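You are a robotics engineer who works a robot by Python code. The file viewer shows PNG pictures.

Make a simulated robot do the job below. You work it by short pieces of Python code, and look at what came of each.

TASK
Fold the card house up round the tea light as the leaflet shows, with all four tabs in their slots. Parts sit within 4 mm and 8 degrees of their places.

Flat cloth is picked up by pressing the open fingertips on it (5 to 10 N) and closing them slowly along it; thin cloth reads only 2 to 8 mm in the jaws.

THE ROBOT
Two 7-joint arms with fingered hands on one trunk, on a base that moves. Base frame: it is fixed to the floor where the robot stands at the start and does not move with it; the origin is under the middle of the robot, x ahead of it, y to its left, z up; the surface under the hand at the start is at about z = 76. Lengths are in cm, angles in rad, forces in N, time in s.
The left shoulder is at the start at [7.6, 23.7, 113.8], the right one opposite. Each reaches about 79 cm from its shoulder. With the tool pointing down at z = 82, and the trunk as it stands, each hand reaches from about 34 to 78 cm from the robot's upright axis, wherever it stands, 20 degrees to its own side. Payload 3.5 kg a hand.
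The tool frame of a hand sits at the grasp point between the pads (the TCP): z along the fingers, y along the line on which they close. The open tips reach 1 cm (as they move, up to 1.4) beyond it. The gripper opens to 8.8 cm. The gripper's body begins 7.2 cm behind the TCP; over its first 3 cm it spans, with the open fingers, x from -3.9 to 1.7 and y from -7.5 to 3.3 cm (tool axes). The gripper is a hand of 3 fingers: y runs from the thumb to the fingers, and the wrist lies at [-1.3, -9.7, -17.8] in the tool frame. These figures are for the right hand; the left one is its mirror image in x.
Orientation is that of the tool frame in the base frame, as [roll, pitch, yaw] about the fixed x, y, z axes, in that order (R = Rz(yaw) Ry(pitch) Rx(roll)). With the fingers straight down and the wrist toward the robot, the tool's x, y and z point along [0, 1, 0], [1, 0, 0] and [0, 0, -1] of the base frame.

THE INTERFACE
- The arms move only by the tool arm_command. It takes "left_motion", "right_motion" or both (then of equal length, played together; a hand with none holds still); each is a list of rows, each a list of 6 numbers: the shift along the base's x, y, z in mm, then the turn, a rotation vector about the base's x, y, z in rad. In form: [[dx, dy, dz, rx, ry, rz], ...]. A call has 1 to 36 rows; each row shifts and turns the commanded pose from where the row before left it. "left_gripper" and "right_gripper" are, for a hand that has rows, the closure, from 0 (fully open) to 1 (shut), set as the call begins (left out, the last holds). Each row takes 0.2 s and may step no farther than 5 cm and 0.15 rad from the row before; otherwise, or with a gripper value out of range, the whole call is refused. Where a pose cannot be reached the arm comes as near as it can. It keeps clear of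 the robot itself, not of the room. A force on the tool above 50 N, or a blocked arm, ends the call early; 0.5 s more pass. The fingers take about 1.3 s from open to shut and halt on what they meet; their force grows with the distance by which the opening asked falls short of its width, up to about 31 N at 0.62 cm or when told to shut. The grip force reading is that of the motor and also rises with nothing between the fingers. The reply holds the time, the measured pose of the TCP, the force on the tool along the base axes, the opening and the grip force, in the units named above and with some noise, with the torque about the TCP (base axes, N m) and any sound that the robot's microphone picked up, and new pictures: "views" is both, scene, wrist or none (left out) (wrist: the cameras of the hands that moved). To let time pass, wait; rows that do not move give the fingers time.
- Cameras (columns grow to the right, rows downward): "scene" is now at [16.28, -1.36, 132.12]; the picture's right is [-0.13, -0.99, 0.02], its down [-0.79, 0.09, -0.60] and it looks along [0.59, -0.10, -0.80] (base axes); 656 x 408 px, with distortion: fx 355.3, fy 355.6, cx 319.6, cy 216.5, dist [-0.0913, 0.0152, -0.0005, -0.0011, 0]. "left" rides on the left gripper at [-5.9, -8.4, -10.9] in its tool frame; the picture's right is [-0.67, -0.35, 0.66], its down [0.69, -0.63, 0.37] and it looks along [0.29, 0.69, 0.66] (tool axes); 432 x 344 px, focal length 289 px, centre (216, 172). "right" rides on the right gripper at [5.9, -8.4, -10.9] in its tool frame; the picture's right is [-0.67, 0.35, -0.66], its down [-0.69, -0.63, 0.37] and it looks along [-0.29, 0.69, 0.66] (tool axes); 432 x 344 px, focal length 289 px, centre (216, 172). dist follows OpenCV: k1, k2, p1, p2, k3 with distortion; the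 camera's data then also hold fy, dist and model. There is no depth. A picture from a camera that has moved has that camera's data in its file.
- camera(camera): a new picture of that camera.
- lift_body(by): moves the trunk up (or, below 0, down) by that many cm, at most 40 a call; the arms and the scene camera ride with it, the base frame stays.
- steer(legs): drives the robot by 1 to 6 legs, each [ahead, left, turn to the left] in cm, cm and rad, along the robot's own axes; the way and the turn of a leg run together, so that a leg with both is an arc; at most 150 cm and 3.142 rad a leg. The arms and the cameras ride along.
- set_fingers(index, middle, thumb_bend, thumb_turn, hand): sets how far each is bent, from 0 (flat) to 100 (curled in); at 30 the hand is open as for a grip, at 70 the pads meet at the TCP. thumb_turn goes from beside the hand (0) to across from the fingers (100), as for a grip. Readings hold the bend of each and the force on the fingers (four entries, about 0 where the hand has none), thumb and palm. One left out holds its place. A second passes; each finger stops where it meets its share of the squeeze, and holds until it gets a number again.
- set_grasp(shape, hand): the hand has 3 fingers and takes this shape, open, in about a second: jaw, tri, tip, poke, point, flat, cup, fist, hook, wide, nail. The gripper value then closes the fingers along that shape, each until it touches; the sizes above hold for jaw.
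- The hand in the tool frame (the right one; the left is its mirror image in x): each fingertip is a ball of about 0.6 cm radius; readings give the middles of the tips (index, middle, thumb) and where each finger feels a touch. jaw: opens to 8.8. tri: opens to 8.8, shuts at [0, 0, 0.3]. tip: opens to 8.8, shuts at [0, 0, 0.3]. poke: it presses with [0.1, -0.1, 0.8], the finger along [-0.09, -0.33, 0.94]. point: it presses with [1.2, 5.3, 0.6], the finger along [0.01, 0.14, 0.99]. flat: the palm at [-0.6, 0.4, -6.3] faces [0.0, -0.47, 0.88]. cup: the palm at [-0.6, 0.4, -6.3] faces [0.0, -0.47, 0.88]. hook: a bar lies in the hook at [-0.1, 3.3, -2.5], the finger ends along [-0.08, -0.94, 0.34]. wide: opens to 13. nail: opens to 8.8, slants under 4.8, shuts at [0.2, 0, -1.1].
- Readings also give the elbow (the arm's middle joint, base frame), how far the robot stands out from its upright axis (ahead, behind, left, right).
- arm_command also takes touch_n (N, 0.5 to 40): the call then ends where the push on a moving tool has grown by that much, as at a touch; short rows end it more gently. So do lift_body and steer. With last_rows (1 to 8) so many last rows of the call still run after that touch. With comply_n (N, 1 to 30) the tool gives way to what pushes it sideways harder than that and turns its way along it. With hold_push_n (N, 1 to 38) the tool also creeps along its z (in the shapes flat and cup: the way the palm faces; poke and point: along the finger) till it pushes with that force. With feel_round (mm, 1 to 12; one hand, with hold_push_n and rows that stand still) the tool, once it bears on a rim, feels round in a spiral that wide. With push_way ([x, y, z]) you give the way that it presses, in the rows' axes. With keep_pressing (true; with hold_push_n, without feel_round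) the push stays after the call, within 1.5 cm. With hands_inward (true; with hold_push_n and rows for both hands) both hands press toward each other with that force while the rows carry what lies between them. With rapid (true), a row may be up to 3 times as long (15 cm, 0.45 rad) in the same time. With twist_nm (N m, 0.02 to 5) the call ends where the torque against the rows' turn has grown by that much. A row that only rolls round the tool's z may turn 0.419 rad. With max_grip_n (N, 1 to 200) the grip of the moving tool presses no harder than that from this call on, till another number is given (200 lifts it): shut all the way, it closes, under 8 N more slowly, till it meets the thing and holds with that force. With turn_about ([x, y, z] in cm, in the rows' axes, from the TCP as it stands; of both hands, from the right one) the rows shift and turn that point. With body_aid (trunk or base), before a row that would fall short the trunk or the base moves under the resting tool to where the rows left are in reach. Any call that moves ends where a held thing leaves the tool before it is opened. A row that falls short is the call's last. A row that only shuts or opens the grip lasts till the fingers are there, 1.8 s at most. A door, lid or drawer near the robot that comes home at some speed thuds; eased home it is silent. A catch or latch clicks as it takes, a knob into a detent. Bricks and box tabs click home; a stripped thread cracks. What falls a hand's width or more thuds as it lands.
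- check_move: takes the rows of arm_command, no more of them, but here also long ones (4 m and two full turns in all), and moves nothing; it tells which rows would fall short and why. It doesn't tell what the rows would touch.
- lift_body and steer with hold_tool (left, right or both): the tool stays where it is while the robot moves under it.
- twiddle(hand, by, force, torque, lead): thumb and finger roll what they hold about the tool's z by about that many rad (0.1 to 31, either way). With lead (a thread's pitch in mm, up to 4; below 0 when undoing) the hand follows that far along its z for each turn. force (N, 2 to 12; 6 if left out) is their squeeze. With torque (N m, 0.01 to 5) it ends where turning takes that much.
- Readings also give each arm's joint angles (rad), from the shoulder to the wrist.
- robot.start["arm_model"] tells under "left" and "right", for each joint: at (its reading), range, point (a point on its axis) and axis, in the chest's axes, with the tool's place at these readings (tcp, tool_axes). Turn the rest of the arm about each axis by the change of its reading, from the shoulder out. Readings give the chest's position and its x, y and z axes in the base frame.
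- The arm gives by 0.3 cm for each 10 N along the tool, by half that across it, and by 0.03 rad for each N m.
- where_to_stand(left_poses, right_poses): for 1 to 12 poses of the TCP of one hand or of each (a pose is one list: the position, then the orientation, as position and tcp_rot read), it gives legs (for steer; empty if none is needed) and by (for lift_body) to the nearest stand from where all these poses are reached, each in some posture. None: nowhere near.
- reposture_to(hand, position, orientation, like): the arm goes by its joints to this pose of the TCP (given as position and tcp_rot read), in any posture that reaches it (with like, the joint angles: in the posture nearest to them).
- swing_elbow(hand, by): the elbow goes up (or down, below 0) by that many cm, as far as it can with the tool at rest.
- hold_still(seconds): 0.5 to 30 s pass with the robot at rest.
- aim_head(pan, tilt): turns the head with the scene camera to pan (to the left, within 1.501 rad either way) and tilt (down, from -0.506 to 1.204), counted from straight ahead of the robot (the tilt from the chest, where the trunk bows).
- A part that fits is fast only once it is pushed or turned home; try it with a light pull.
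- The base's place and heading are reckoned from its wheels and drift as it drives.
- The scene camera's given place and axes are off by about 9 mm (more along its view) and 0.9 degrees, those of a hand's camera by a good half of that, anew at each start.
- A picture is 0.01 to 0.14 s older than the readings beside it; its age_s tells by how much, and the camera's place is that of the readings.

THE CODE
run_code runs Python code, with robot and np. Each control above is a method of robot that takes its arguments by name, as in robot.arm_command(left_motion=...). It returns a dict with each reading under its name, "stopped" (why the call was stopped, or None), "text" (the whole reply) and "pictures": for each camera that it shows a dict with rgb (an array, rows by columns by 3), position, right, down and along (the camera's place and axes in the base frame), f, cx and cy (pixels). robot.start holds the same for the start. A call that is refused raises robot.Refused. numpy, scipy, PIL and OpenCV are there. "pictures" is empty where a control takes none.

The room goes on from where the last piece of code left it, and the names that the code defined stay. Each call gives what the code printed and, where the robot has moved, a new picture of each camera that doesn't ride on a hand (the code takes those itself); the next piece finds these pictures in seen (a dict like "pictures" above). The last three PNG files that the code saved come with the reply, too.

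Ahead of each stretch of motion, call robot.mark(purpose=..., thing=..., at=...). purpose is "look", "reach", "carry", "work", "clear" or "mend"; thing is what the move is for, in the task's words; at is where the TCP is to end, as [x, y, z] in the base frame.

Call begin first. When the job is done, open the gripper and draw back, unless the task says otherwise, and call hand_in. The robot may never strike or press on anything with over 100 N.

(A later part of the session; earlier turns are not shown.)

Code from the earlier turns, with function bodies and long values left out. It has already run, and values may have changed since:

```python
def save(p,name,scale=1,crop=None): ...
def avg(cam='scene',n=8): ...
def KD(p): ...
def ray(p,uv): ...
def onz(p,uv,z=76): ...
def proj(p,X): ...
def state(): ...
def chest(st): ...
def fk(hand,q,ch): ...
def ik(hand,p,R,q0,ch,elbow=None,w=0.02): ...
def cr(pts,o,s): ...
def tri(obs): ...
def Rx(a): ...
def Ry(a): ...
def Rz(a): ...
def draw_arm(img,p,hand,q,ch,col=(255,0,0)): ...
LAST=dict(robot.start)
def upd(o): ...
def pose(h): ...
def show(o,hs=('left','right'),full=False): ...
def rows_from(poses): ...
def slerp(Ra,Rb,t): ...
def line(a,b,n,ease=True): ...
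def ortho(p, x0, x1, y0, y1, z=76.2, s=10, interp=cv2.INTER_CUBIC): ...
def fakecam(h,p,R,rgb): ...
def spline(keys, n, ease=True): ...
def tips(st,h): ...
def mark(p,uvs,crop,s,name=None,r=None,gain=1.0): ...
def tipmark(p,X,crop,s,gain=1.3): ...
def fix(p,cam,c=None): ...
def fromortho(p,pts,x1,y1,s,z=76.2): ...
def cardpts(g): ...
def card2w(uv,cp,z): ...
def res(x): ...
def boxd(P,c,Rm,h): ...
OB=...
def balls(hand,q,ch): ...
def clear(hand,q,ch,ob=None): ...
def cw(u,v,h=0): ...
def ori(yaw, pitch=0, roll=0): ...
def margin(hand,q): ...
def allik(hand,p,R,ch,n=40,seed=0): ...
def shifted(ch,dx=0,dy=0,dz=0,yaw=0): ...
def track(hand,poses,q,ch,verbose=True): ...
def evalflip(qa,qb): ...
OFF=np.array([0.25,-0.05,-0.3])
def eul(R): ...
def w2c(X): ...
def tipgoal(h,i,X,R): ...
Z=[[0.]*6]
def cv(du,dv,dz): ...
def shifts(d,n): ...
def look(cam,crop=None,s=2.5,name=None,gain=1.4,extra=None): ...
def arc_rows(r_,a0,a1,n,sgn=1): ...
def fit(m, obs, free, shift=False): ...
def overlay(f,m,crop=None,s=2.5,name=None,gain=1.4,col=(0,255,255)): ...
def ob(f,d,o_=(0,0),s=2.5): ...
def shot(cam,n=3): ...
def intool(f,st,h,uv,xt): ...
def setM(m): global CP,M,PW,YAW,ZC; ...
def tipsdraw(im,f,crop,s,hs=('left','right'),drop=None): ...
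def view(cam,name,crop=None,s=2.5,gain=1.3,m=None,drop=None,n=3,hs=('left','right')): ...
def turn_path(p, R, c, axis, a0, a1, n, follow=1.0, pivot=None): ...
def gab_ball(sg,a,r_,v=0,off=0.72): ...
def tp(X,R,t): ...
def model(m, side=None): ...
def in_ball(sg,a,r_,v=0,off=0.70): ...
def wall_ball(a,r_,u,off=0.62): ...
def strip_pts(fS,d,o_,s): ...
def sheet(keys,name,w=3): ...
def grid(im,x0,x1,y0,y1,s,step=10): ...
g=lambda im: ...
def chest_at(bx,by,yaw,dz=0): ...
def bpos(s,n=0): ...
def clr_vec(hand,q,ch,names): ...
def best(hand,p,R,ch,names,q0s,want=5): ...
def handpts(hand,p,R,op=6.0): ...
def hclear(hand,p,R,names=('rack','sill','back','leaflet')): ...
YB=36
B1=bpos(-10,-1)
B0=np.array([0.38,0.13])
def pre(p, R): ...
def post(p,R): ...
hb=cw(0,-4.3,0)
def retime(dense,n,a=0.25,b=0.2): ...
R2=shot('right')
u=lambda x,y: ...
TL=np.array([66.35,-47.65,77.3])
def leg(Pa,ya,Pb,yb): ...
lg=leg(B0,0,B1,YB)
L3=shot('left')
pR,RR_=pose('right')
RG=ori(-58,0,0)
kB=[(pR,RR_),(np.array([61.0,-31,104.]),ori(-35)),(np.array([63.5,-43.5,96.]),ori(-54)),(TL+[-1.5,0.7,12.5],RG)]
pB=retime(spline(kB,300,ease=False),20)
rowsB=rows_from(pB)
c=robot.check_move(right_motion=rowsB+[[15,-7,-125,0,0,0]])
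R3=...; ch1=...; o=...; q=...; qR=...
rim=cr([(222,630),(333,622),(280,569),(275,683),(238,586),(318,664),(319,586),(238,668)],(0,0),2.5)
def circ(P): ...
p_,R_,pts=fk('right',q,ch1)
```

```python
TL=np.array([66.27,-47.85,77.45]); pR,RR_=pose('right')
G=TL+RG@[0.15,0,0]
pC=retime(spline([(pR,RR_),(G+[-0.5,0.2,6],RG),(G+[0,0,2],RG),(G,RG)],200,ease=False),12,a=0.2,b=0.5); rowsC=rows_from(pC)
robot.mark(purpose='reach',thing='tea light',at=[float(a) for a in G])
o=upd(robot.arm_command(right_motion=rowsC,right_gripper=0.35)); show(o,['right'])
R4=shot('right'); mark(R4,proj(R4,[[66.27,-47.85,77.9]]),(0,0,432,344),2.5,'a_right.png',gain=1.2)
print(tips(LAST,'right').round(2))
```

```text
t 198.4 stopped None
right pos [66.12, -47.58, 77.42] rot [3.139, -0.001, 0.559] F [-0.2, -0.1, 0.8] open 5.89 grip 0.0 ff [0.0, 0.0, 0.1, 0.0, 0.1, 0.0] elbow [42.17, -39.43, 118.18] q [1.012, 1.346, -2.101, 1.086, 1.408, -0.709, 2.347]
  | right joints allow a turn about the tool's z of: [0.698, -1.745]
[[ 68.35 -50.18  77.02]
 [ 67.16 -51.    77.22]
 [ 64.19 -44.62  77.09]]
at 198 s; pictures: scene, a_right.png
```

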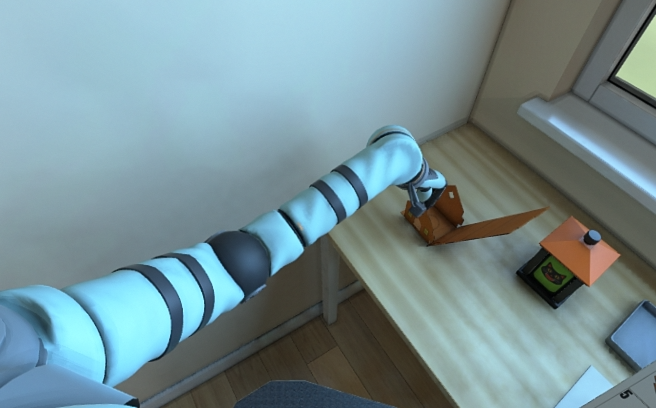

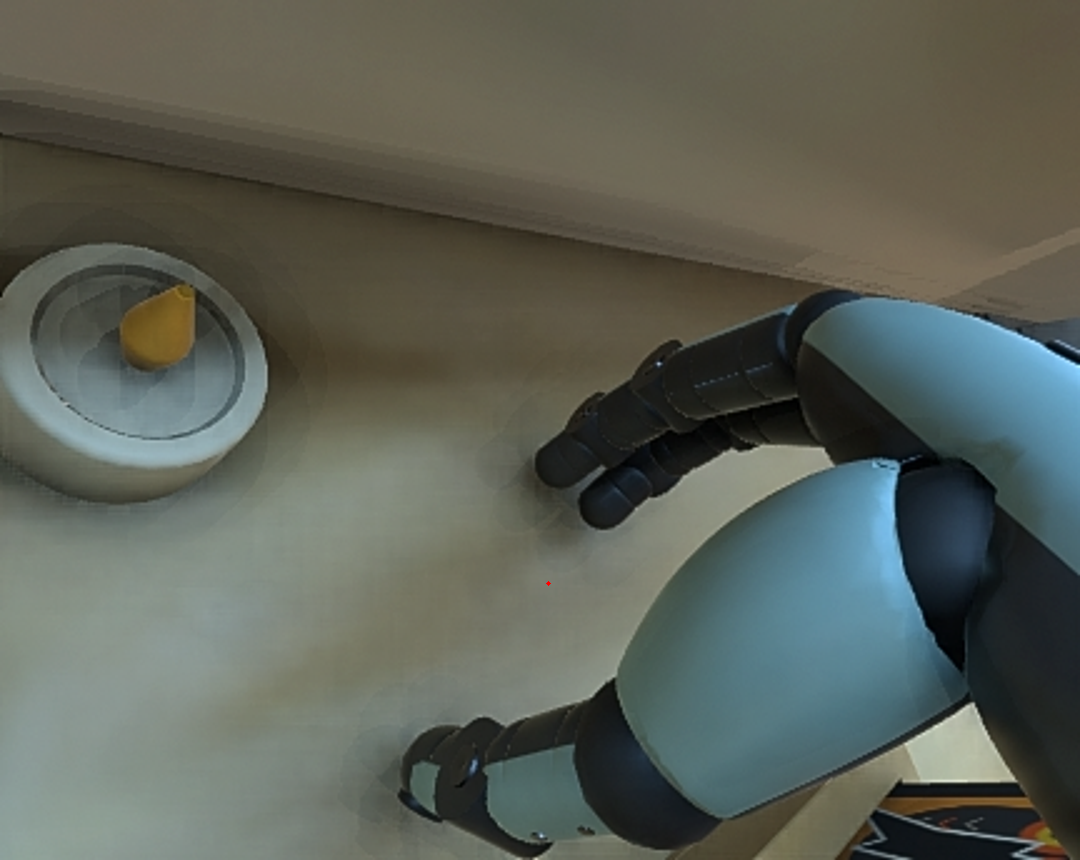

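```python
print(o['text'])
R5=shot('right'); mark(R5,[],(0,0,432,344),2.5,'a_right.png',gain=1.6)
rim=cr([(108,243),(200,268),(267,370),(230,440),(140,468),(40,425),(2,305),(40,260)],(0,0),2.5)
for z in (77.6,77.9,78.2): print(z,circ(onz(R4,rim,z)))
print('wall foot R4',onz(R4,cr([(0,135),(600,245)],(0,0),2.5),76.03).round(1),'R3',onz(R3,cr([(0,372),(600,369)],(0,0),2.5),76.03).round(1),'R2',onz(R2,cr([(0,192),(500,398)],(0,0),2.5),76.03).round(1))
save(np.hstack([grid(ortho(p,50,82,-66,-30,z=76.03,s=16),50,82,-66,-30,16,5) for p in (R2,R3,R4)]),'b.png')
```

```text
t: 198.4
left_position: [45.75, 20.0, 84.68]
left_tcp_rot: [-3.141, -0.004, 1.412]
left_wrist_force: [0.1, -0.6, 1.8]
left_still pressing with: 2.5
left_torque: [0.04, -0.02, 0.03]
left_opening: 0.0
left_grasp_force: 9.7
left_shape: jaw
left_bend: [71.0, 71.0, 70.0, 100.0]
left_finger forces: [5.6, 3.1, 0.0, 0.0, 8.9, 0.1]
left_fingertips: [[-0.43, 0.33, 0.26], [0.9, 0.38, 0.33], [0.0, -0.39, 0.18]]
left_touch: [[-0.36, -0.06, 0.36], [0.95, -0.09, 0.29], [0.03, -0.29, 0.26]]
left_joint angles: [0.85, 0.037, -0.471, 1.091, 0.857, -1.265, 0.194]
left_elbow: [7.1, 21.99, 101.48]
right_position: [66.12, -47.58, 77.42]
right_tcp_rot: [3.139, -0.001, 0.559]
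right_wrist_force: [-0.2, -0.1, 0.8]
right_torque: [-0.01, 0.05, -0.01]
right_opening: 5.89
right_grasp_force: 0.0
right_shape: jaw
right_bend: [44.0, 44.0, 44.0, 99.0]
right_finger forces: [0.0, 0.0, 0.1, 0.0, 0.1, 0.0]
right_fingertips: [[0.51, 3.38, 0.41], [-0.93, 3.45, 0.21], [-0.07, -3.53, 0.32]]
right_joint angles: [1.012, 1.346, -2.101, 1.086, 1.408, -0.709, 2.347]
right_elbow: [42.17, -39.43, 118.18]
right joints allow a turn about the tool's z of: [0.698, -1.745]
trunk travel left (down, up): [-29.0, 16.5]
robot x, y, heading: [-2.19, -9.64, 0.629]
stands out: [60.4, 26.1, 30.2, 76.8]
chest position: [-2.61, -10.26, 121.53]
chest axes: [[0.8079, 0.5845, -0.0755], [-0.586, 0.8103, 0.002], [0.0623, 0.0426, 0.9971]]
head pan, tilt: [0.302, 0.85]
77.6 (array([ 71.908, -42.464]), np.float64(1.792328642299391))
77.9 (array([ 71.774, -42.342]), np.float64(1.7405875690431614))
78.2 (array([ 71.641, -42.221]), np.float64(1.688846495786816))
wall foot R4 [[ 76.7 -42.1  76. ]
 [ 74.8 -57.5  76. ]] R3 [[ 76.4 -43.3  76. ]
 [ 72.9 -71.3  76. ]] R2 [[ 78.2 -29.   76. ]
 [ 73.7 -65.5  76. ]]
at 198 s; pictures: a_right.png, b.png
```

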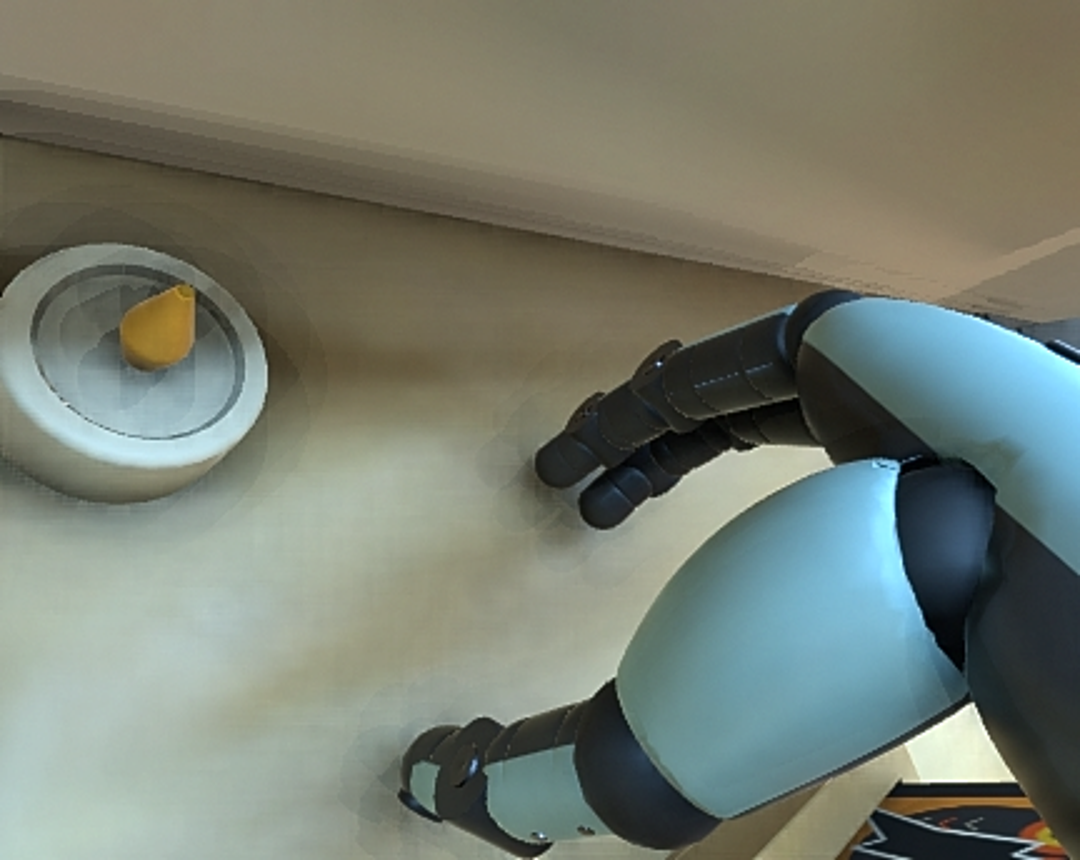

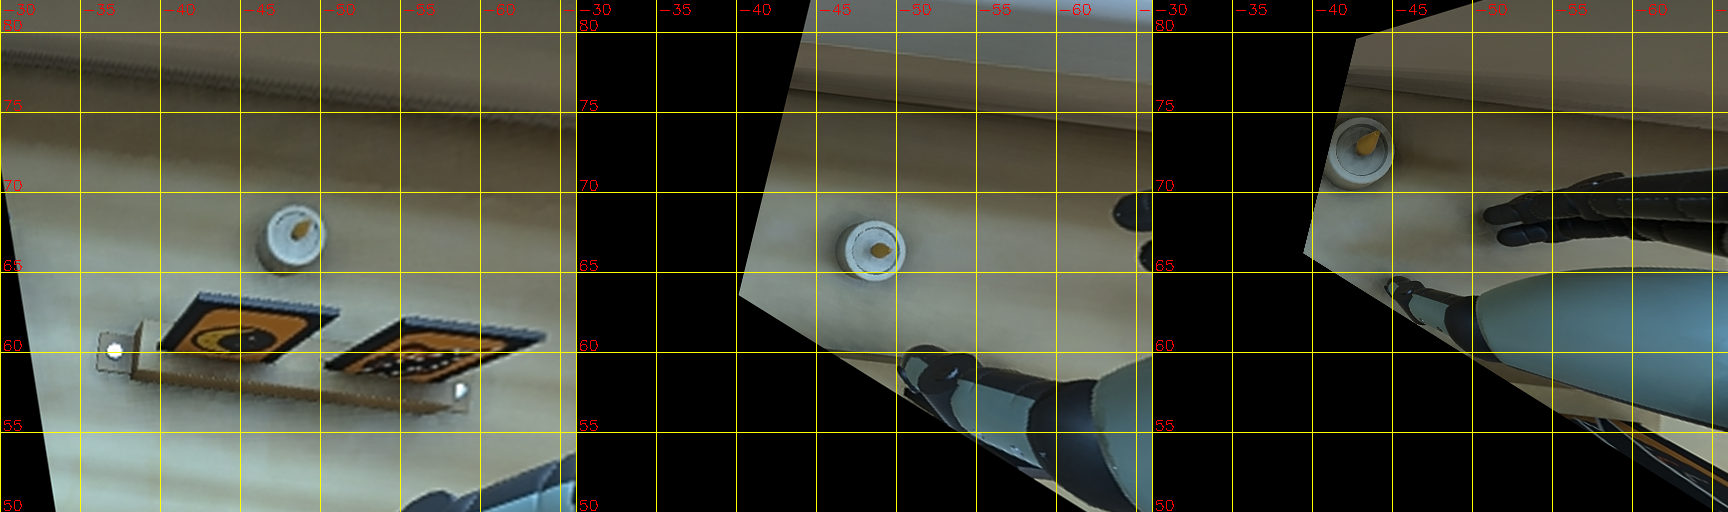

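```python
def plane(f,pts):
    d=ray(f,cr(pts,(0,0),2.5)); n=np.cross(d[0],d[1]); n/=np.linalg.norm(n); return n,n@f['position']
def edge(obs,y):
    A=[];b=[]
    for f,pts in obs:
        n,c=plane(f,pts); A.append([n[0],n[2]]); b.append(c-n[1]*y)
    return np.linalg.lstsq(np.array(A),np.array(b),rcond=None)[0]
for y in (-35,-45):
    print(y,'top',edge([(R3,[(0,137),(900,283)]),(R2,[(0,22),(640,362)])],y).round(1),'bottom',edge([(R3,[(0,285),(660,325)]),(R2,[(0,72),(560,352)])],y).round(1))
TL=np.array([71.8,-42.35,77.45])
def caps(hand,p,R):
    m=1 if hand=='right' else -1
    L=[('wrist',[-1.3*m,-9.7,-17.8],5.0),('flange',[-1.3*m,-5.7,-12.7],4.3),('base',[-1.1*m,-3,-9],3.2),('knuck',[-0.5*m,1.3,-7.5],2.0),('cam',[6.3*m,-9.3,-11.7],2.2),('brk',[3.5*m,-8,-13.5],1.2)]
    return [(n,np.array(p)+R@np.array(c),r_) for n,c,r_ in L]
def cclear(hand,p,R,names):
    C=caps(hand,p,R); out={}
    for k in names:
        d=[boxd(c[None],*OB[k])[0]-r_ for n,c,r_ in C]; i=int(np.argmin(d)); out[k]=(round(float(d[i]),1),C[i][0])
    return out
def foreclear(hand,q,ch,name='leaflet'):
    pts=fk(hand,q,ch)[2]; ax=pts[5]-pts[4]; X=np.array([pts[4]+ax*t for t in np.linspace(-0.2,1,13)])
    return round(float(min(boxd(X,*OB[name]).min()-5,boxd(pts[3][None],*OB[name])[0]-6.2)),1)
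ch1=chest(LAST); qR=np.array(LAST['right_joint angles']); print('now',foreclear('right',qR,ch1),cclear('right',*pose('right'),('sill','rack')))
for hd in (-45,-55,-65):
    for ro in (10,16,22,28):
        R_=ori(hd,0,ro); q,e=ik('right',TL-OFF,R_,qR,ch1)
        T=TL+np.array([[0.5,4.05,0.3],[-0.93,4.05,0.3],[0,-4.05,0.3]])@R_.T
        print(hd,ro,'e%.1f'%e,'q4 %.2f'%q[3],'fore',foreclear('right',q,ch1),cclear('right',TL,R_,('sill','rack')),'tip-wall %.1f'%(boxd(T,*OB['back']).min()-0.6))
```

```text
-35 top [71.6 93.8] bottom [71.6 91.3]
-45 top [72.1 92. ] bottom [70.7 90.8]
now 4.2 {'sill': (3.2, 'cam'), 'rack': (0.6, 'flange')}
-45 10 e0.0 q4 0.96 fore 4.5 {'sill': (1.6, 'flange'), 'rack': (2.5, 'flange')} tip-wall 0.0
-45 16 e0.0 q4 1.00 fore 3.4 {'sill': (2.4, 'flange'), 'rack': (1.6, 'flange')} tip-wall -0.0
-45 22 e0.0 q4 1.03 fore 1.8 {'sill': (3.3, 'flange'), 'rack': (0.7, 'flange')} tip-wall -0.0
-45 28 e0.0 q4 1.04 fore -0.1 {'sill': (4.1, 'flange'), 'rack': (-0.3, 'flange')} tip-wall -0.0
-55 10 e0.0 q4 0.92 fore 4.8 {'sill': (0.1, 'cam'), 'rack': (2.7, 'flange')} tip-wall 0.4
-55 16 e0.0 q4 0.99 fore 4.0 {'sill': (1.0, 'cam'), 'rack': (1.7, 'flange')} tip-wall 0.4
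-55 22 e0.0 q4 1.05 fore 2.6 {'sill': (2.0, 'cam'), 'rack': (0.6, 'flange')} tip-wall 0.4
-55 28 e0.0 q4 1.08 fore 0.7 {'sill': (3.1, 'cam'), 'rack': (-0.5, 'flange')} tip-wall 0.4
-65 10 e0.0 q4 0.86 fore 4.9 {'sill': (-1.4, 'cam'), 'rack': (3.2, 'flange')} tip-wall 0.9
-65 16 e0.0 q4 0.95 fore 4.4 {'sill': (-0.5, 'cam'), 'rack': (2.0, 'flange')} tip-wall 0.9
-65 22 e0.0 q4 1.03 fore 3.4 {'sill': (0.6, 'cam'), 'rack': (0.8, 'flange')} tip-wall 0.9
-65 28 e0.0 q4 1.08 fore 0.7 {'sill': (1.8, 'cam'), 'rack': (-0.4, 'flange')} tip-wall 0.9
at 198 s; pictures: none, as the robot has not moved
```

```python
pR,RR_=pose('right'); RG=ori(-55,0,16); xh=Rz(-55)@np.array([0,1.,0]); yh=Rz(-55)@np.array([1.,0,0])
G=np.array([71.8,-42.35,77.55])+0.15*xh-0.3*yh
mid=(G-3.6*xh+[0,0,0.1],ori(-56,0,9))
pD=line((pR,RR_),mid,8); rowsD=rows_from(pD)
for p_,R_ in pD[::2]+line(mid,(G,RG),3): print(p_.round(1),cclear('right',p_,R_,('sill','rack')))
robot.mark(purpose='mend',thing='tea light',at=[float(a) for a in G])
o=upd(robot.arm_command(right_motion=rowsD,right_gripper=0.22,touch_n=4)); show(o,['right'])
R6=shot('right'); mark(R6,proj(R6,[[71.8,-42.35,77.9]]),(0,0,432,344),2.5,'a_right.png',gain=1.5)
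print(mid[0],tips(LAST,'right').round(2))
```

```text
[ 66.1 -47.6  77.4] {'sill': (3.2, 'cam'), 'rack': (0.6, 'flange')}
[ 66.7 -46.9  77.5] {'sill': (3.0, 'cam'), 'rack': (0.7, 'flange')}
[ 67.5 -45.8  77.5] {'sill': (2.8, 'cam'), 'rack': (0.8, 'flange')}
[ 68.3 -44.8  77.6] {'sill': (2.6, 'cam'), 'rack': (0.9, 'flange')}
[ 68.8 -44.1  77.6] {'sill': (2.5, 'cam'), 'rack': (0.9, 'flange')}
[ 68.8 -44.1  77.6] {'sill': (2.5, 'cam'), 'rack': (0.9, 'flange')}
[ 69.7 -43.5  77.6] {'sill': (2.1, 'cam'), 'rack': (1.1, 'flange')}
[ 70.9 -42.6  77.6] {'sill': (1.5, 'cam'), 'rack': (1.4, 'flange')}
[ 71.8 -42.   77.6] {'sill': (1.1, 'cam'), 'rack': (1.7, 'flange')}
t 200.7 stopped None
right pos [68.95, -44.12, 77.75] rot [-3.136, -0.159, 0.592] F [0.3, 0.0, 0.3] open 7.0 grip 0.0 ff [0.1, 0.0, 0.1, 0.0, 0.0, 0.0] elbow [42.2, -39.31, 118.23] q [1.011, 1.333, -2.054, 1.094, 1.21, -0.623, 2.525]
  | right joints allow a turn about the tool's z of: [0.873, -0.698]
[ 68.802 -44.083  77.65 ] [[ 71.71 -47.2   77.38]
 [ 70.43 -47.91  77.27]
 [ 66.63 -40.66  77.45]]
at 201 s; pictures: scene, a_right.png
```

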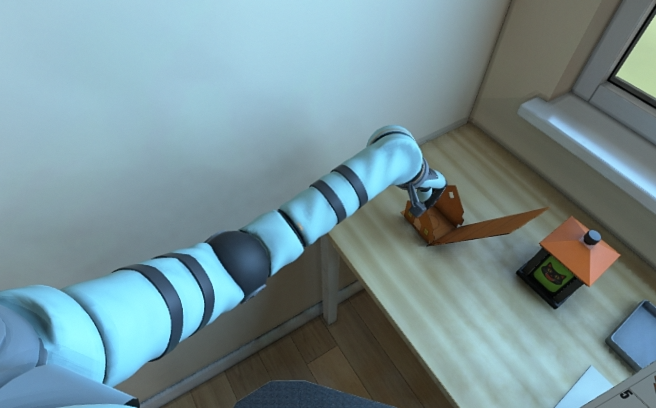

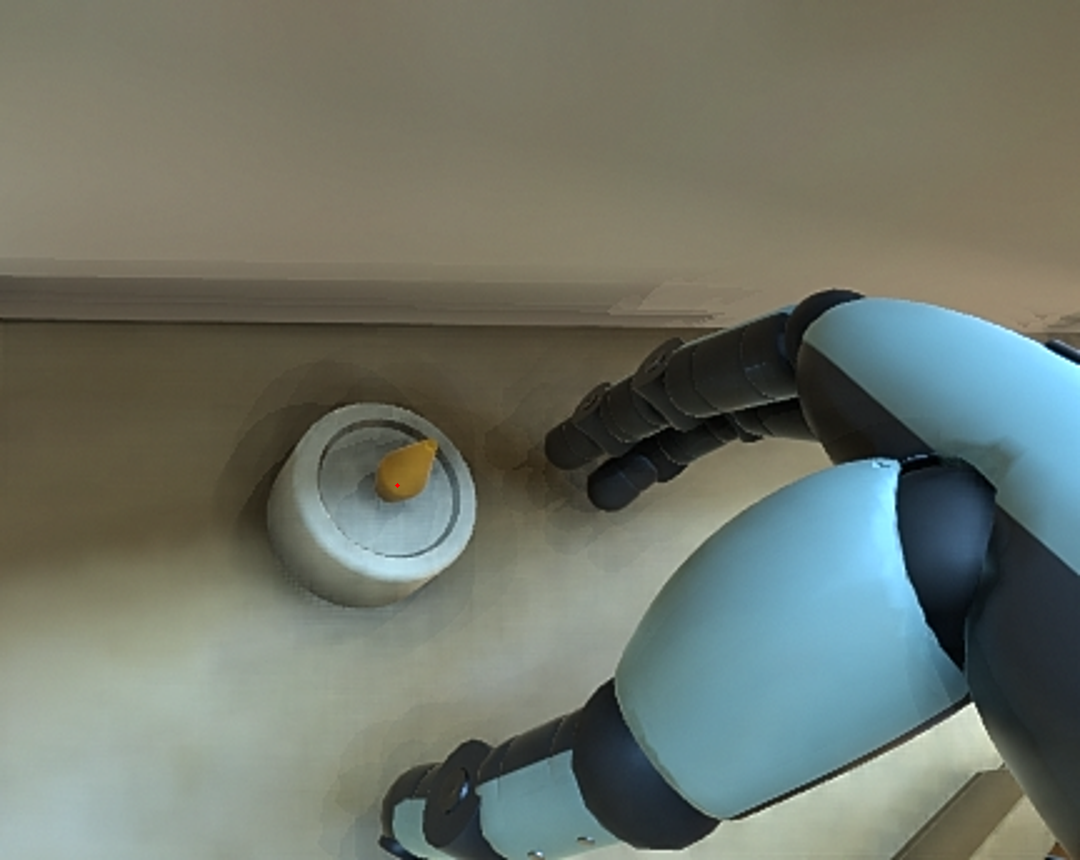

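```python
rim=cr([(375,403),(440,425),(477,500),(455,555),(390,583),(325,555),(297,480),(320,420)],(0,0),2.5)
print(circ(onz(R6,rim,77.8)))
c2,_=circ(onz(R6,rim,77.8)); G=np.r_[c2,77.42]+0.15*xh-0.3*yh
pR,RR_=pose('right'); pD=line((pR,RR_),(G,RG),7); rowsD=rows_from(pD)
robot.mark(purpose='mend',thing='tea light',at=[float(a) for a in G])
o=upd(robot.arm_command(right_motion=rowsD,touch_n=4)); show(o,['right'])
R7=shot('right'); mark(R7,proj(R7,[np.r_[c2,77.8]]),(0,0,432,344),2.5,'a_right.png',gain=1.5)
print(G,tips(LAST,'right').round(2))
```

```text
(array([ 71.825, -42.292]), np.float64(1.8036813063283355))
t 202.6 stopped None
right pos [71.71, -42.1, 77.39] rot [3.14, -0.277, 0.608] F [-0.1, -0.2, 0.6] open 7.0 grip 0.2 ff [0.0, 0.0, 0.0, 0.0, 0.0, 0.0] elbow [42.84, -38.45, 116.61] q [0.97, 1.278, -1.998, 1.005, 1.082, -0.553, 2.639]
  | right joints allow a turn about the tool's z of: [0.698, -0.698]
[ 71.776 -41.96   77.42 ] [[ 74.55 -45.12  77.12]
 [ 73.3  -45.83  76.84]
 [ 69.38 -38.66  77.06]]
at 203 s; pictures: scene, a_right.png
```

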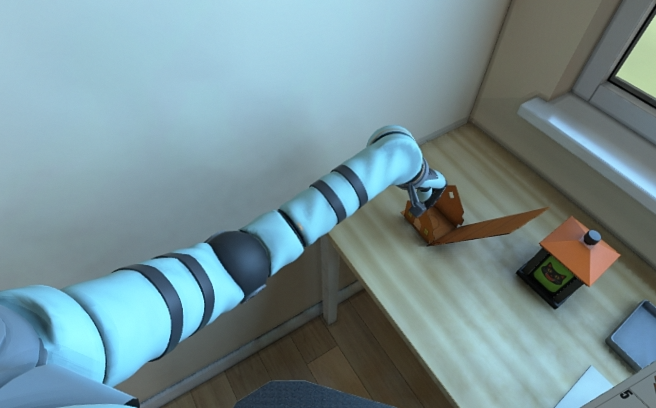

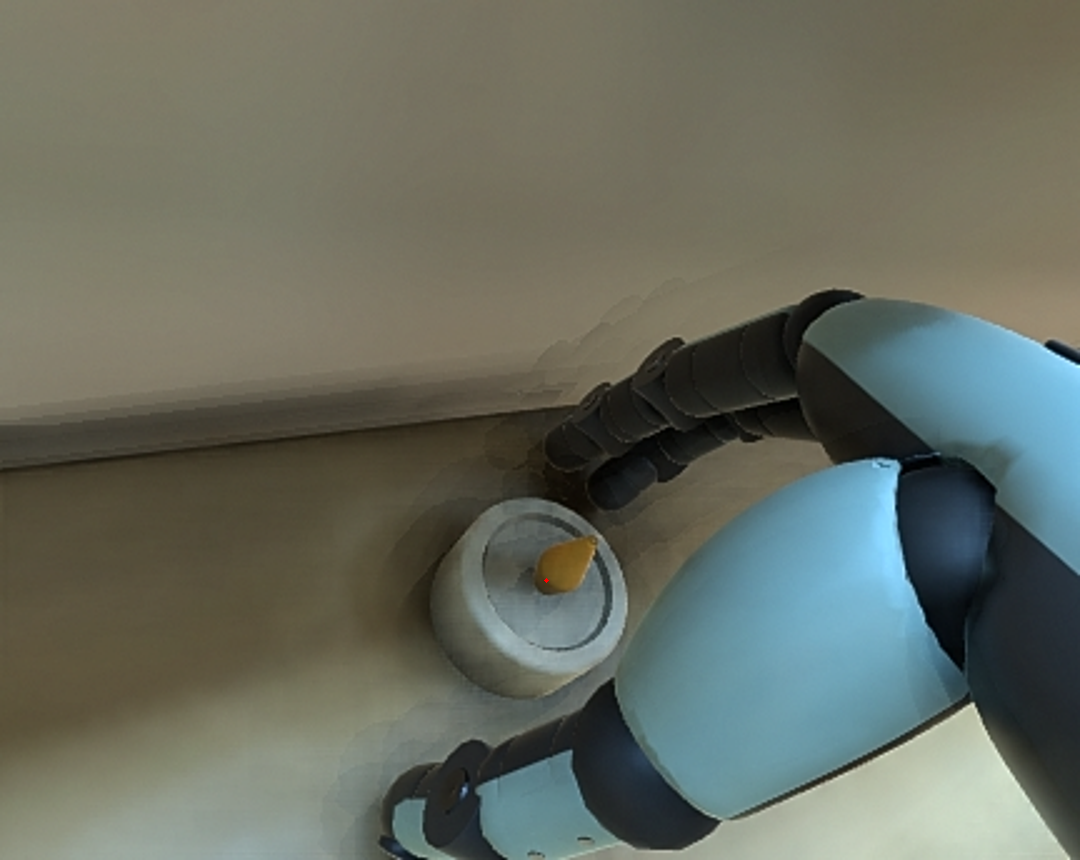

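```python
robot.mark(purpose='reach',thing='tea light',at=[float(a) for a in G])
o=upd(robot.arm_command(right_motion=[Z],right_gripper=1.0,max_grip_n=8)); show(o,['right'])
print(LAST.get('right_touch'),LAST['right_fingertips'],tips(LAST,'right').round(2))
R8=shot('right'); mark(R8,[],(0,0,432,344),2.5,'a_right.png',gain=1.5)
```

```text
Traceback (most recent call last):
  File "code106", line 3, in <module>
    o=upd(robot.arm_command(right_motion=[Z],right_gripper=1.0,max_grip_n=8)); show(o,['right'])
          ~~~~~~~~~~~~~~~~~^^^^^^^^^^^^^^^^^^^^^^^^^^^^^^^^^^^^^^^^^^^^^^^^^
Refused: a row must be a list of 6 entries
at 203 s; pictures: none, as the robot has not moved
```

```python
print(Z)
ZR=[0,0,0,0,0,0]
o=upd(robot.arm_command(right_motion=[ZR],right_gripper=1.0,max_grip_n=8)); show(o,['right'])
print(o.get('right_touch'),LAST['right_fingertips'],tips(LAST,'right').round(2))
R8=shot('right'); mark(R8,[],(0,0,432,344),2.5,'a_right.png',gain=1.5)
```

```text
[[0.0, 0.0, 0.0, 0.0, 0.0, 0.0]]
t 204.7 stopped None
right pos [71.72, -42.11, 77.42] rot [3.14, -0.277, 0.608] F [-0.3, 0.0, -0.2] open 3.21 grip 0.1 ff [0.0, 0.1, 0.1, 0.0, 0.1, 0.1] elbow [42.84, -38.45, 116.61] q [0.97, 1.278, -1.998, 1.007, 1.082, -0.553, 2.641]
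  | right joints allow a turn about the tool's z of: [0.698, -0.698]
None [[0.5, 2.04, 0.33], [-0.93, 2.02, 0.42], [-0.09, -2.55, 0.31]] [[ 73.35 -43.46  77.24]
 [ 72.23 -44.21  76.76]
 [ 70.26 -40.02  77.09]]
at 205 s; pictures: scene, a_right.png
```

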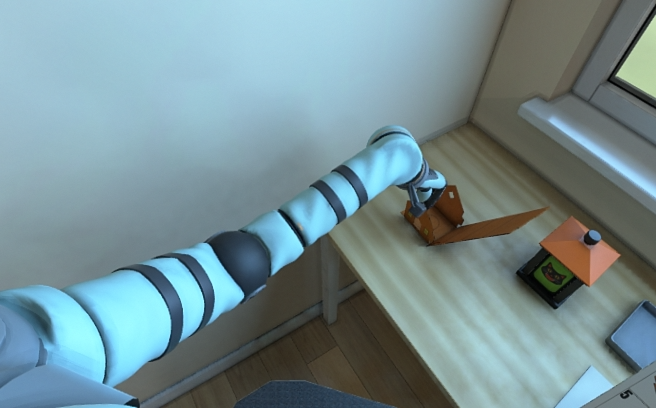

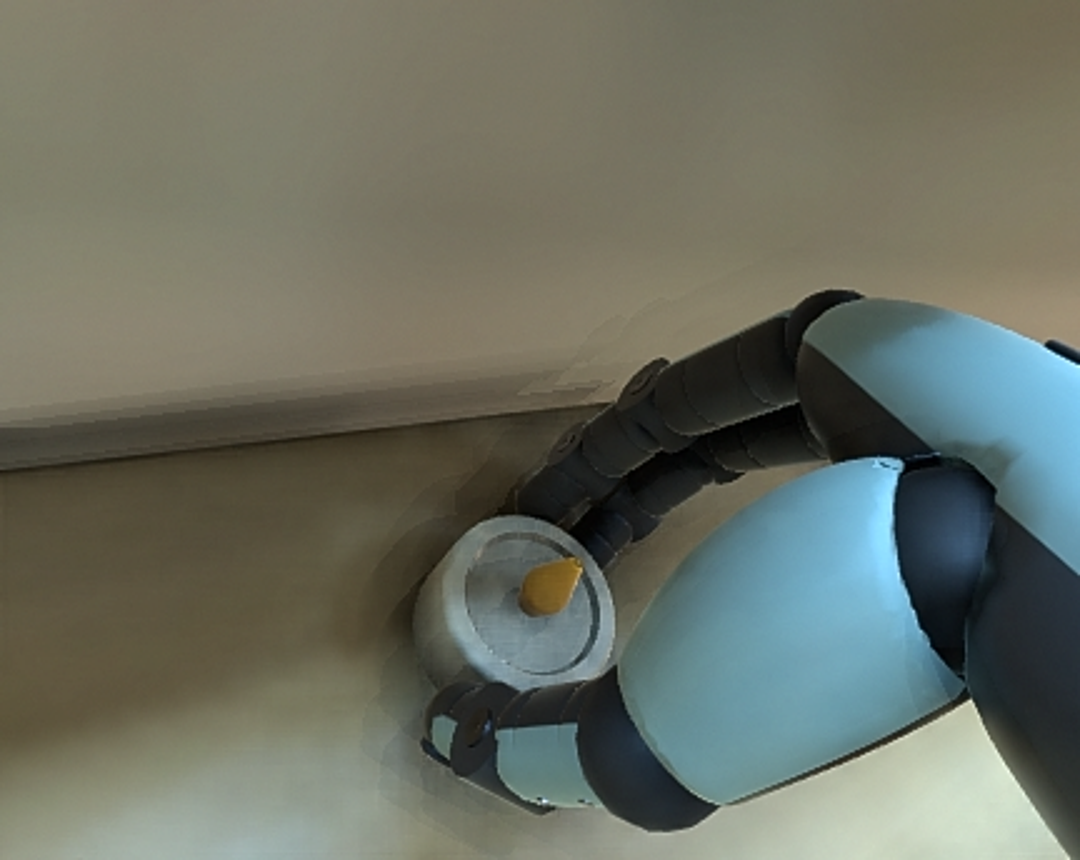

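```python
o=upd(robot.arm_command(right_motion=[ZR]*3)); show(o,['right'])
print(o.get('right_touch'),LAST['right_fingertips'],tips(LAST,'right').round(2))
R8=shot('right'); mark(R8,[],(0,0,432,344),2.5,'a_right.png',gain=1.5)
```

```text
t 205.8 stopped None
right pos [71.72, -42.11, 77.41] rot [3.14, -0.277, 0.608] F [-1.0, -0.2, 0.2] open 2.69 grip 7.0 ff [5.4, 1.8, 0.0, 0.0, 7.1, 0.0] elbow [42.84, -38.45, 116.61] q [0.97, 1.278, -1.998, 1.007, 1.082, -0.553, 2.641]
  | right joints allow a turn about the tool's z of: [0.698, -0.698]
[[0.4, 1.44, 0.47], [-0.72, 1.33, 0.29], [-0.11, -2.0, 0.28]] [[0.52, 1.65, 0.43], [-0.88, 1.84, 0.34], [0.01, -2.41, 0.34]] [[ 73.17 -43.11  77.14]
 [ 72.15 -44.05  76.85]
 [ 70.43 -40.07  77.08]]
at 206 s; pictures: scene, a_right.png
```

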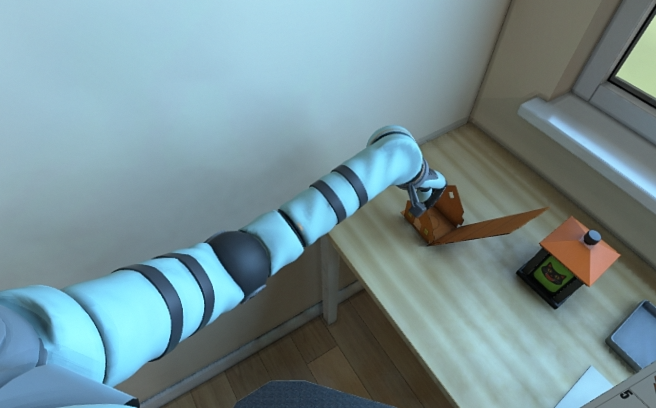

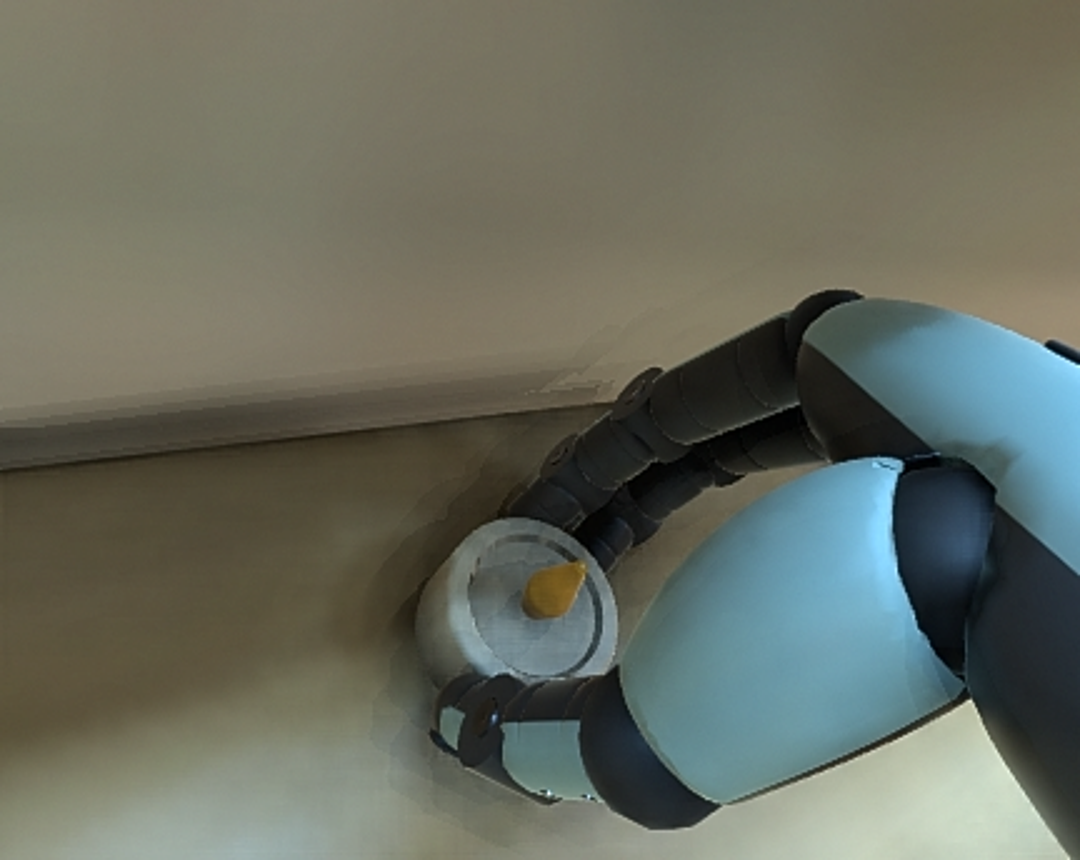

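```python
pR,RR_=pose('right'); qR=np.array(LAST['right_joint angles']); qL=np.array(LAST['left_joint angles']); pL,RL=pose('left'); ch1=chest(LAST)
aw=np.radians(53); OB['strip']=(hb+cv(0,-np.cos(aw),np.sin(aw))*12.2,np.stack([cv(1,0,0),cv(0,-np.cos(aw),np.sin(aw)),cv(0,np.sin(aw),np.cos(aw))],1),np.array([4.85,12.2,0.1]))
def hh(pa,Ra,pb,Rb):
    A=caps('right',pa,Ra); B=caps('left',pb,Rb)+[('th1',pb+Rb@[0,-1.6,-2],0.9),('th2',pb+Rb@[0.3,-3.2,-4.8],1.2),('th3',pb+Rb@[0.5,-4,-7.5],1.9)]
    return min((round(float(np.linalg.norm(a[1]-b[1])-a[2]-b[2]),1),a[0],b[0]) for a in A for b in B)
PK=np.array([35.0,16.0,77.42]); HP=25
kE=[(pR,RR_),(np.array([70.3,-42.0,79.6]),ori(-55,0,16)),(np.array([67.3,-41,85.5]),ori(-53,0,16)),(np.array([64,-35,96.]),ori(-40,0,16)),(np.array([58,-21,101.5]),ori(-10,0,16)),(np.array([46,-8.5,99.]),ori(15,0,16)),(np.array([37,2,89.]),ori(HP,0,16)),(PK+[0,-3,3.0],ori(HP,0,16)),(PK+[0,0,1.0],ori(HP,0,16))]
pE=retime(spline(kE,600,ease=False),36,a=0.25,b=0.25); rowsE=rows_from(pE)
print(np.linalg.norm(np.array(rowsE)[:,:3],axis=1).round(0),np.linalg.norm(np.array(rowsE)[:,3:],axis=1).max())
q=qR
for p_,R_ in pE[::2]:
    q,e=ik('right',p_-OFF,R_,q,ch1)
    cc=cclear('right',p_,R_,('sill','rack','leaflet','knob','strip')); cc={k:v for k,v in cc.items() if v[0]<7}
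    tl={k:round(float(boxd(p_[None],*OB[k])[0]),1) for k in ('rack','knob','lantern','strip','sill')}; tl={k:v for k,v in tl.items() if v<10}
    print(p_.round(1),q.round(2),round(e,1),fk('right',q,ch1)[2][3].round(0),'fore',foreclear('right',q,ch1),cc,tl,hh(p_,R_,pL,RL)[0])
qP=q
print('clamp')
for p_,R_ in line((PK,ori(HP,0,16)),(cw(-4,-2.6,3),ori(96,-10,-50)),4)+line((cw(-4,-2.6,3),ori(96,-10,-50)),(np.array([39.3,-1.3,79.2]),ori(130,-10,-50)),3):
    q,e=ik('right',p_-OFF,R_,q,ch1); print(p_.round(1),q.round(2),round(e,1),fk('right',q,ch1)[2][3].round(0),'fore',foreclear('right',q,ch1),cclear('right',p_,R_,('leaflet','table','strip')),hh(p_,R_,pL,RL))
print('left'); q=qL
track('left',[(pL+[0,0,5],RL),(PK+[0,0,8],ori(-60,10,8)),(PK,ori(-60,10,8)),(np.array([41.5,3,77.6]),ori(-60,10,8)),(np.array([43,-1,98]),ori(-60,0,0)),(np.array([38,9,79]),ori(-60,10,0))],q,ch1)
print(robot.check_move(right_motion=rowsE)['text'])
```

```text
[ 7. 11. 16. 19. 21. 25. 27. 30. 31. 27. 24. 26. 27. 26. 27. 26. 25. 26. 27. 28. 27. 29. 28. 28. 32. 34. 34. 32. 32. 35. 31. 28. 22. 20. 14. 11.] 0.08956250983650392
[ 71.7 -42.1  77.4] [ 0.97  1.27 -2.    1.    1.09 -0.55  2.63] 0.0 [ 43. -39. 117.] fore 4.0 {'sill': (1.1, 'cam'), 'rack': (1.6, 'flange')} {} 51.6
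[ 70.7 -42.   78.9] [ 1.    1.35 -1.99  1.13  1.03 -0.61  2.7 ] 0.0 [ 42. -40. 119.] fore 4.4 {'sill': (2.1, 'cam'), 'rack': (1.8, 'flange')} {} 51.1
[ 69.  -41.7  81.9] [ 1.06  1.48 -1.98  1.33  0.97 -0.7   2.76] 0.0 [ 41. -42. 122.] fore 4.8 {'sill': (1.5, 'knuck'), 'rack': (3.2, 'base')} {'rack': 9.5, 'sill': 9.0} 50.3
[ 67.1 -40.9  85.9] [ 1.14  1.63 -1.96  1.54  0.95 -0.81  2.75] 0.0 [ 40. -44. 125.] fore 5.2 {'sill': (2.9, 'knuck'), 'rack': (5.6, 'base'), 'leaflet': (6.7, 'wrist')} {'rack': 7.5, 'sill': 6.2} 49.3
[ 65.7 -38.8  91. ] [ 1.23  1.78 -1.92  1.74  0.99 -0.91  2.64] 0.0 [ 37. -47. 128.] fore 6.2 {'sill': (5.4, 'knuck'), 'leaflet': (6.3, 'wrist')} {'rack': 7.8, 'sill': 5.7} 48.3
[ 64.3 -35.5  95.5] [ 1.31  1.89 -1.86  1.89  1.05 -0.98  2.5 ] 0.0 [ 35. -48. 130.] fore 7.9 {} {'sill': 7.5} 45.7
[ 62.6 -31.7  98.2] [ 1.36  1.93 -1.81  2.01  1.08 -1.01  2.39] 0.0 [ 34. -49. 131.] fore 9.2 {} {} 42.7
[ 60.9 -27.1 100.2] [ 1.41  1.94 -1.77  2.1   1.1  -1.02  2.27] 0.0 [ 34. -49. 131.] fore 10.4 {} {} 39.4
[ 58.8 -22.4 101.4] [ 1.44  1.92 -1.73  2.18  1.12 -1.02  2.18] 0.0 [ 34. -48. 131.] fore 11.1 {} {} 35.9
[ 56.  -18.3 101.4] [ 1.45  1.87 -1.72  2.26  1.08 -1.01  2.16] 0.0 [ 35. -47. 131.] fore 10.8 {} {} 32.5
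[ 52.1 -14.3 100.7] [ 1.45  1.81 -1.71  2.36  1.02 -1.03  2.19] 0.0 [ 37. -46. 130.] fore 10.3 {'leaflet': (4.8, 'base')} {} 28.9
[ 48.  -10.6  99.7] [ 1.44  1.71 -1.71  2.44  0.95 -1.09  2.26] 0.0 [ 39. -44. 130.] fore 10.2 {'leaflet': (4.4, 'base')} {} 25.6
[44.3 -6.7 98.1] [ 1.41  1.55 -1.7   2.48  0.89 -1.2   2.39] 0.0 [ 42. -41. 128.] fore 10.7 {'leaflet': (6.9, 'flange')} {'strip': 8.3} 22.2
[40.4 -3.  94.4] [ 1.33  1.33 -1.71  2.46  0.79 -1.33  2.53] 0.0 [ 44. -36. 124.] fore 9.4 {'strip': (6.6, 'knuck')} {'strip': 5.3} 17.8
[37.4  0.9 90. ] [ 1.25  1.09 -1.72  2.36  0.72 -1.44  2.62] 0.0 [ 46. -30. 119.] fore 6.4 {'strip': (2.1, 'knuck')} {'strip': 6.8} 12.5
[35.9  5.9 85.8] [ 1.2   0.86 -1.71  2.16  0.71 -1.48  2.66] 0.0 [ 45. -25. 115.] fore 3.7 {'strip': (2.9, 'knuck')} {'strip': 8.0} 7.7
[35.1 10.5 82.2] [ 1.18  0.68 -1.71  1.94  0.69 -1.43  2.64] 0.0 [ 43. -20. 112.] fore 3.0 {'strip': (4.4, 'knuck')} {'strip': 8.8} 5.5
[35.  13.9 79.8] [ 1.17  0.56 -1.71  1.77  0.68 -1.36  2.61] 0.0 [ 42. -17. 110.] fore 2.6 {'strip': (5.2, 'knuck')} {'strip': 9.2} 3.5
[35.  16.  78.4] [ 1.17  0.48 -1.71  1.65  0.67 -1.31  2.58] 0.0 [ 41. -15. 110.] fore 3.1 {'strip': (5.7, 'knuck')} {'strip': 9.4} 2.8
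clamp
[35.  16.  77.4] [ 1.15  0.47 -1.72  1.62  0.65 -1.29  2.58] 0.0 [ 41. -15. 109.] fore 2.9 {'leaflet': (22.7, 'wrist'), 'table': (6.2, 'knuck'), 'strip': (5.5, 'knuck')} (3.4, 'flange', 'cam')
[37.1 16.3 77.8] [ 1.26  0.43 -1.81  1.56  0.7  -1.29  2.34] 0.0 [ 41. -13. 111.] fore 5.8 {'leaflet': (24.0, 'wrist'), 'table': (6.9, 'base'), 'strip': (5.9, 'knuck')} (1.8, 'flange', 'cam')
[40.2 16.9 78.3] [ 1.38  0.35 -1.95  1.47  0.71 -1.26  2.  ] 0.0 [ 40. -10. 114.] fore 9.8 {'leaflet': (25.2, 'wrist'), 'table': (7.3, 'base'), 'strip': (5.5, 'base')} (0.5, 'flange', 'cam')
[43.3 17.4 78.9] [ 1.47  0.28 -2.11  1.4   0.67 -1.2   1.69] 0.0 [ 38.  -7. 115.] fore 12.9 {'leaflet': (25.5, 'wrist'), 'table': (5.5, 'cam'), 'strip': (4.8, 'base')} (0.1, 'wrist', 'cam')
[45.5 17.7 79.2] [ 1.51  0.23 -2.23  1.35  0.62 -1.15  1.5 ] 0.0 [ 38.  -6. 116.] fore 14.6 {'leaflet': (25.0, 'wrist'), 'table': (4.4, 'cam'), 'strip': (4.0, 'base')} (0.1, 'wrist', 'cam')
[45.5 17.7 79.2] [ 1.51  0.23 -2.23  1.35  0.62 -1.15  1.5 ] 0.0 [ 38.  -6. 116.] fore 14.6 {'leaflet': (25.0, 'wrist'), 'table': (4.4, 'cam'), 'strip': (4.0, 'base')} (0.1, 'wrist', 'cam')
[43.6 12.1 79.2] [ 1.51  0.39 -2.29  1.65  0.36 -1.23  1.61] 0.0 [ 41. -10. 117.] fore 12.2 {'leaflet': (17.5, 'wrist'), 'table': (4.4, 'cam'), 'strip': (2.6, 'base')} (5.2, 'flange', 'cam')
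[41.1  4.3 79.2] [ 1.5   0.56 -2.45  1.91 -0.02 -1.3   1.69] 0.0 [ 43. -15. 118.] fore 6.1 {'leaflet': (7.9, 'wrist'), 'table': (4.3, 'cam'), 'strip': (6.7, 'base')} (12.3, 'knuck', 'cam')
[39.3 -1.3 79.2] [ 1.45  0.71 -2.55  2.02 -0.34 -1.29  1.66] 0.0 [ 45. -19. 118.] fore 1.3 {'leaflet': (1.4, 'cam'), 'table': (4.3, 'cam'), 'strip': (11.2, 'base')} (17.5, 'knuck', 'cam')
left
[45.8 20.1 89.6] [ 0.89  0.05 -0.43  1.2   0.92 -1.43  0.29] 0.0 m 0.45 [  8.   22.8 102.2] {}
[35.  16.  85.4] [ 0.58  0.17 -0.39  1.47  1.53 -1.62 -0.67] 0.0 m 0.57 [-0.5 23.6 96.5] {}
[35.  16.  77.4] [ 0.54  0.11 -0.39  1.22  1.46 -1.45 -0.97] 0.0 m 0.51 [-0.6 21.5 95.6] {'table': (5.2, 'hand')}
[41.5  3.  77.6] [ 0.67 -0.16 -0.5   0.98  1.22 -1.21 -0.93] 0.0 m 0.24 [ 5.7 15.  97.9] {'table': (5.4, 'hand'), 'strip': (0.7, 'hand')}
[43 -1 98] [ 1.09 -0.17 -0.55  1.2   1.46 -1.77 -0.05] 0.0 m 0.23 [ 13.3  16.7 106.5] {'strip': (6.8, 'hand')}
[38  9 79] [ 0.66 -0.02 -0.46  1.09  1.43 -1.45 -0.79] 0.0 m 0.38 [ 3.9 19.1 97.4] {'table': (6.7, 'hand'), 'strip': (3.8, 'hand')}
every row is in reach
right fingertips at the last pose, as now bent (base frame): [[36.3, 17.3, 78.1], [37.0, 16.1, 77.9], [32.8, 15.2, 78.1]]
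at 206 s; pictures: scene
```

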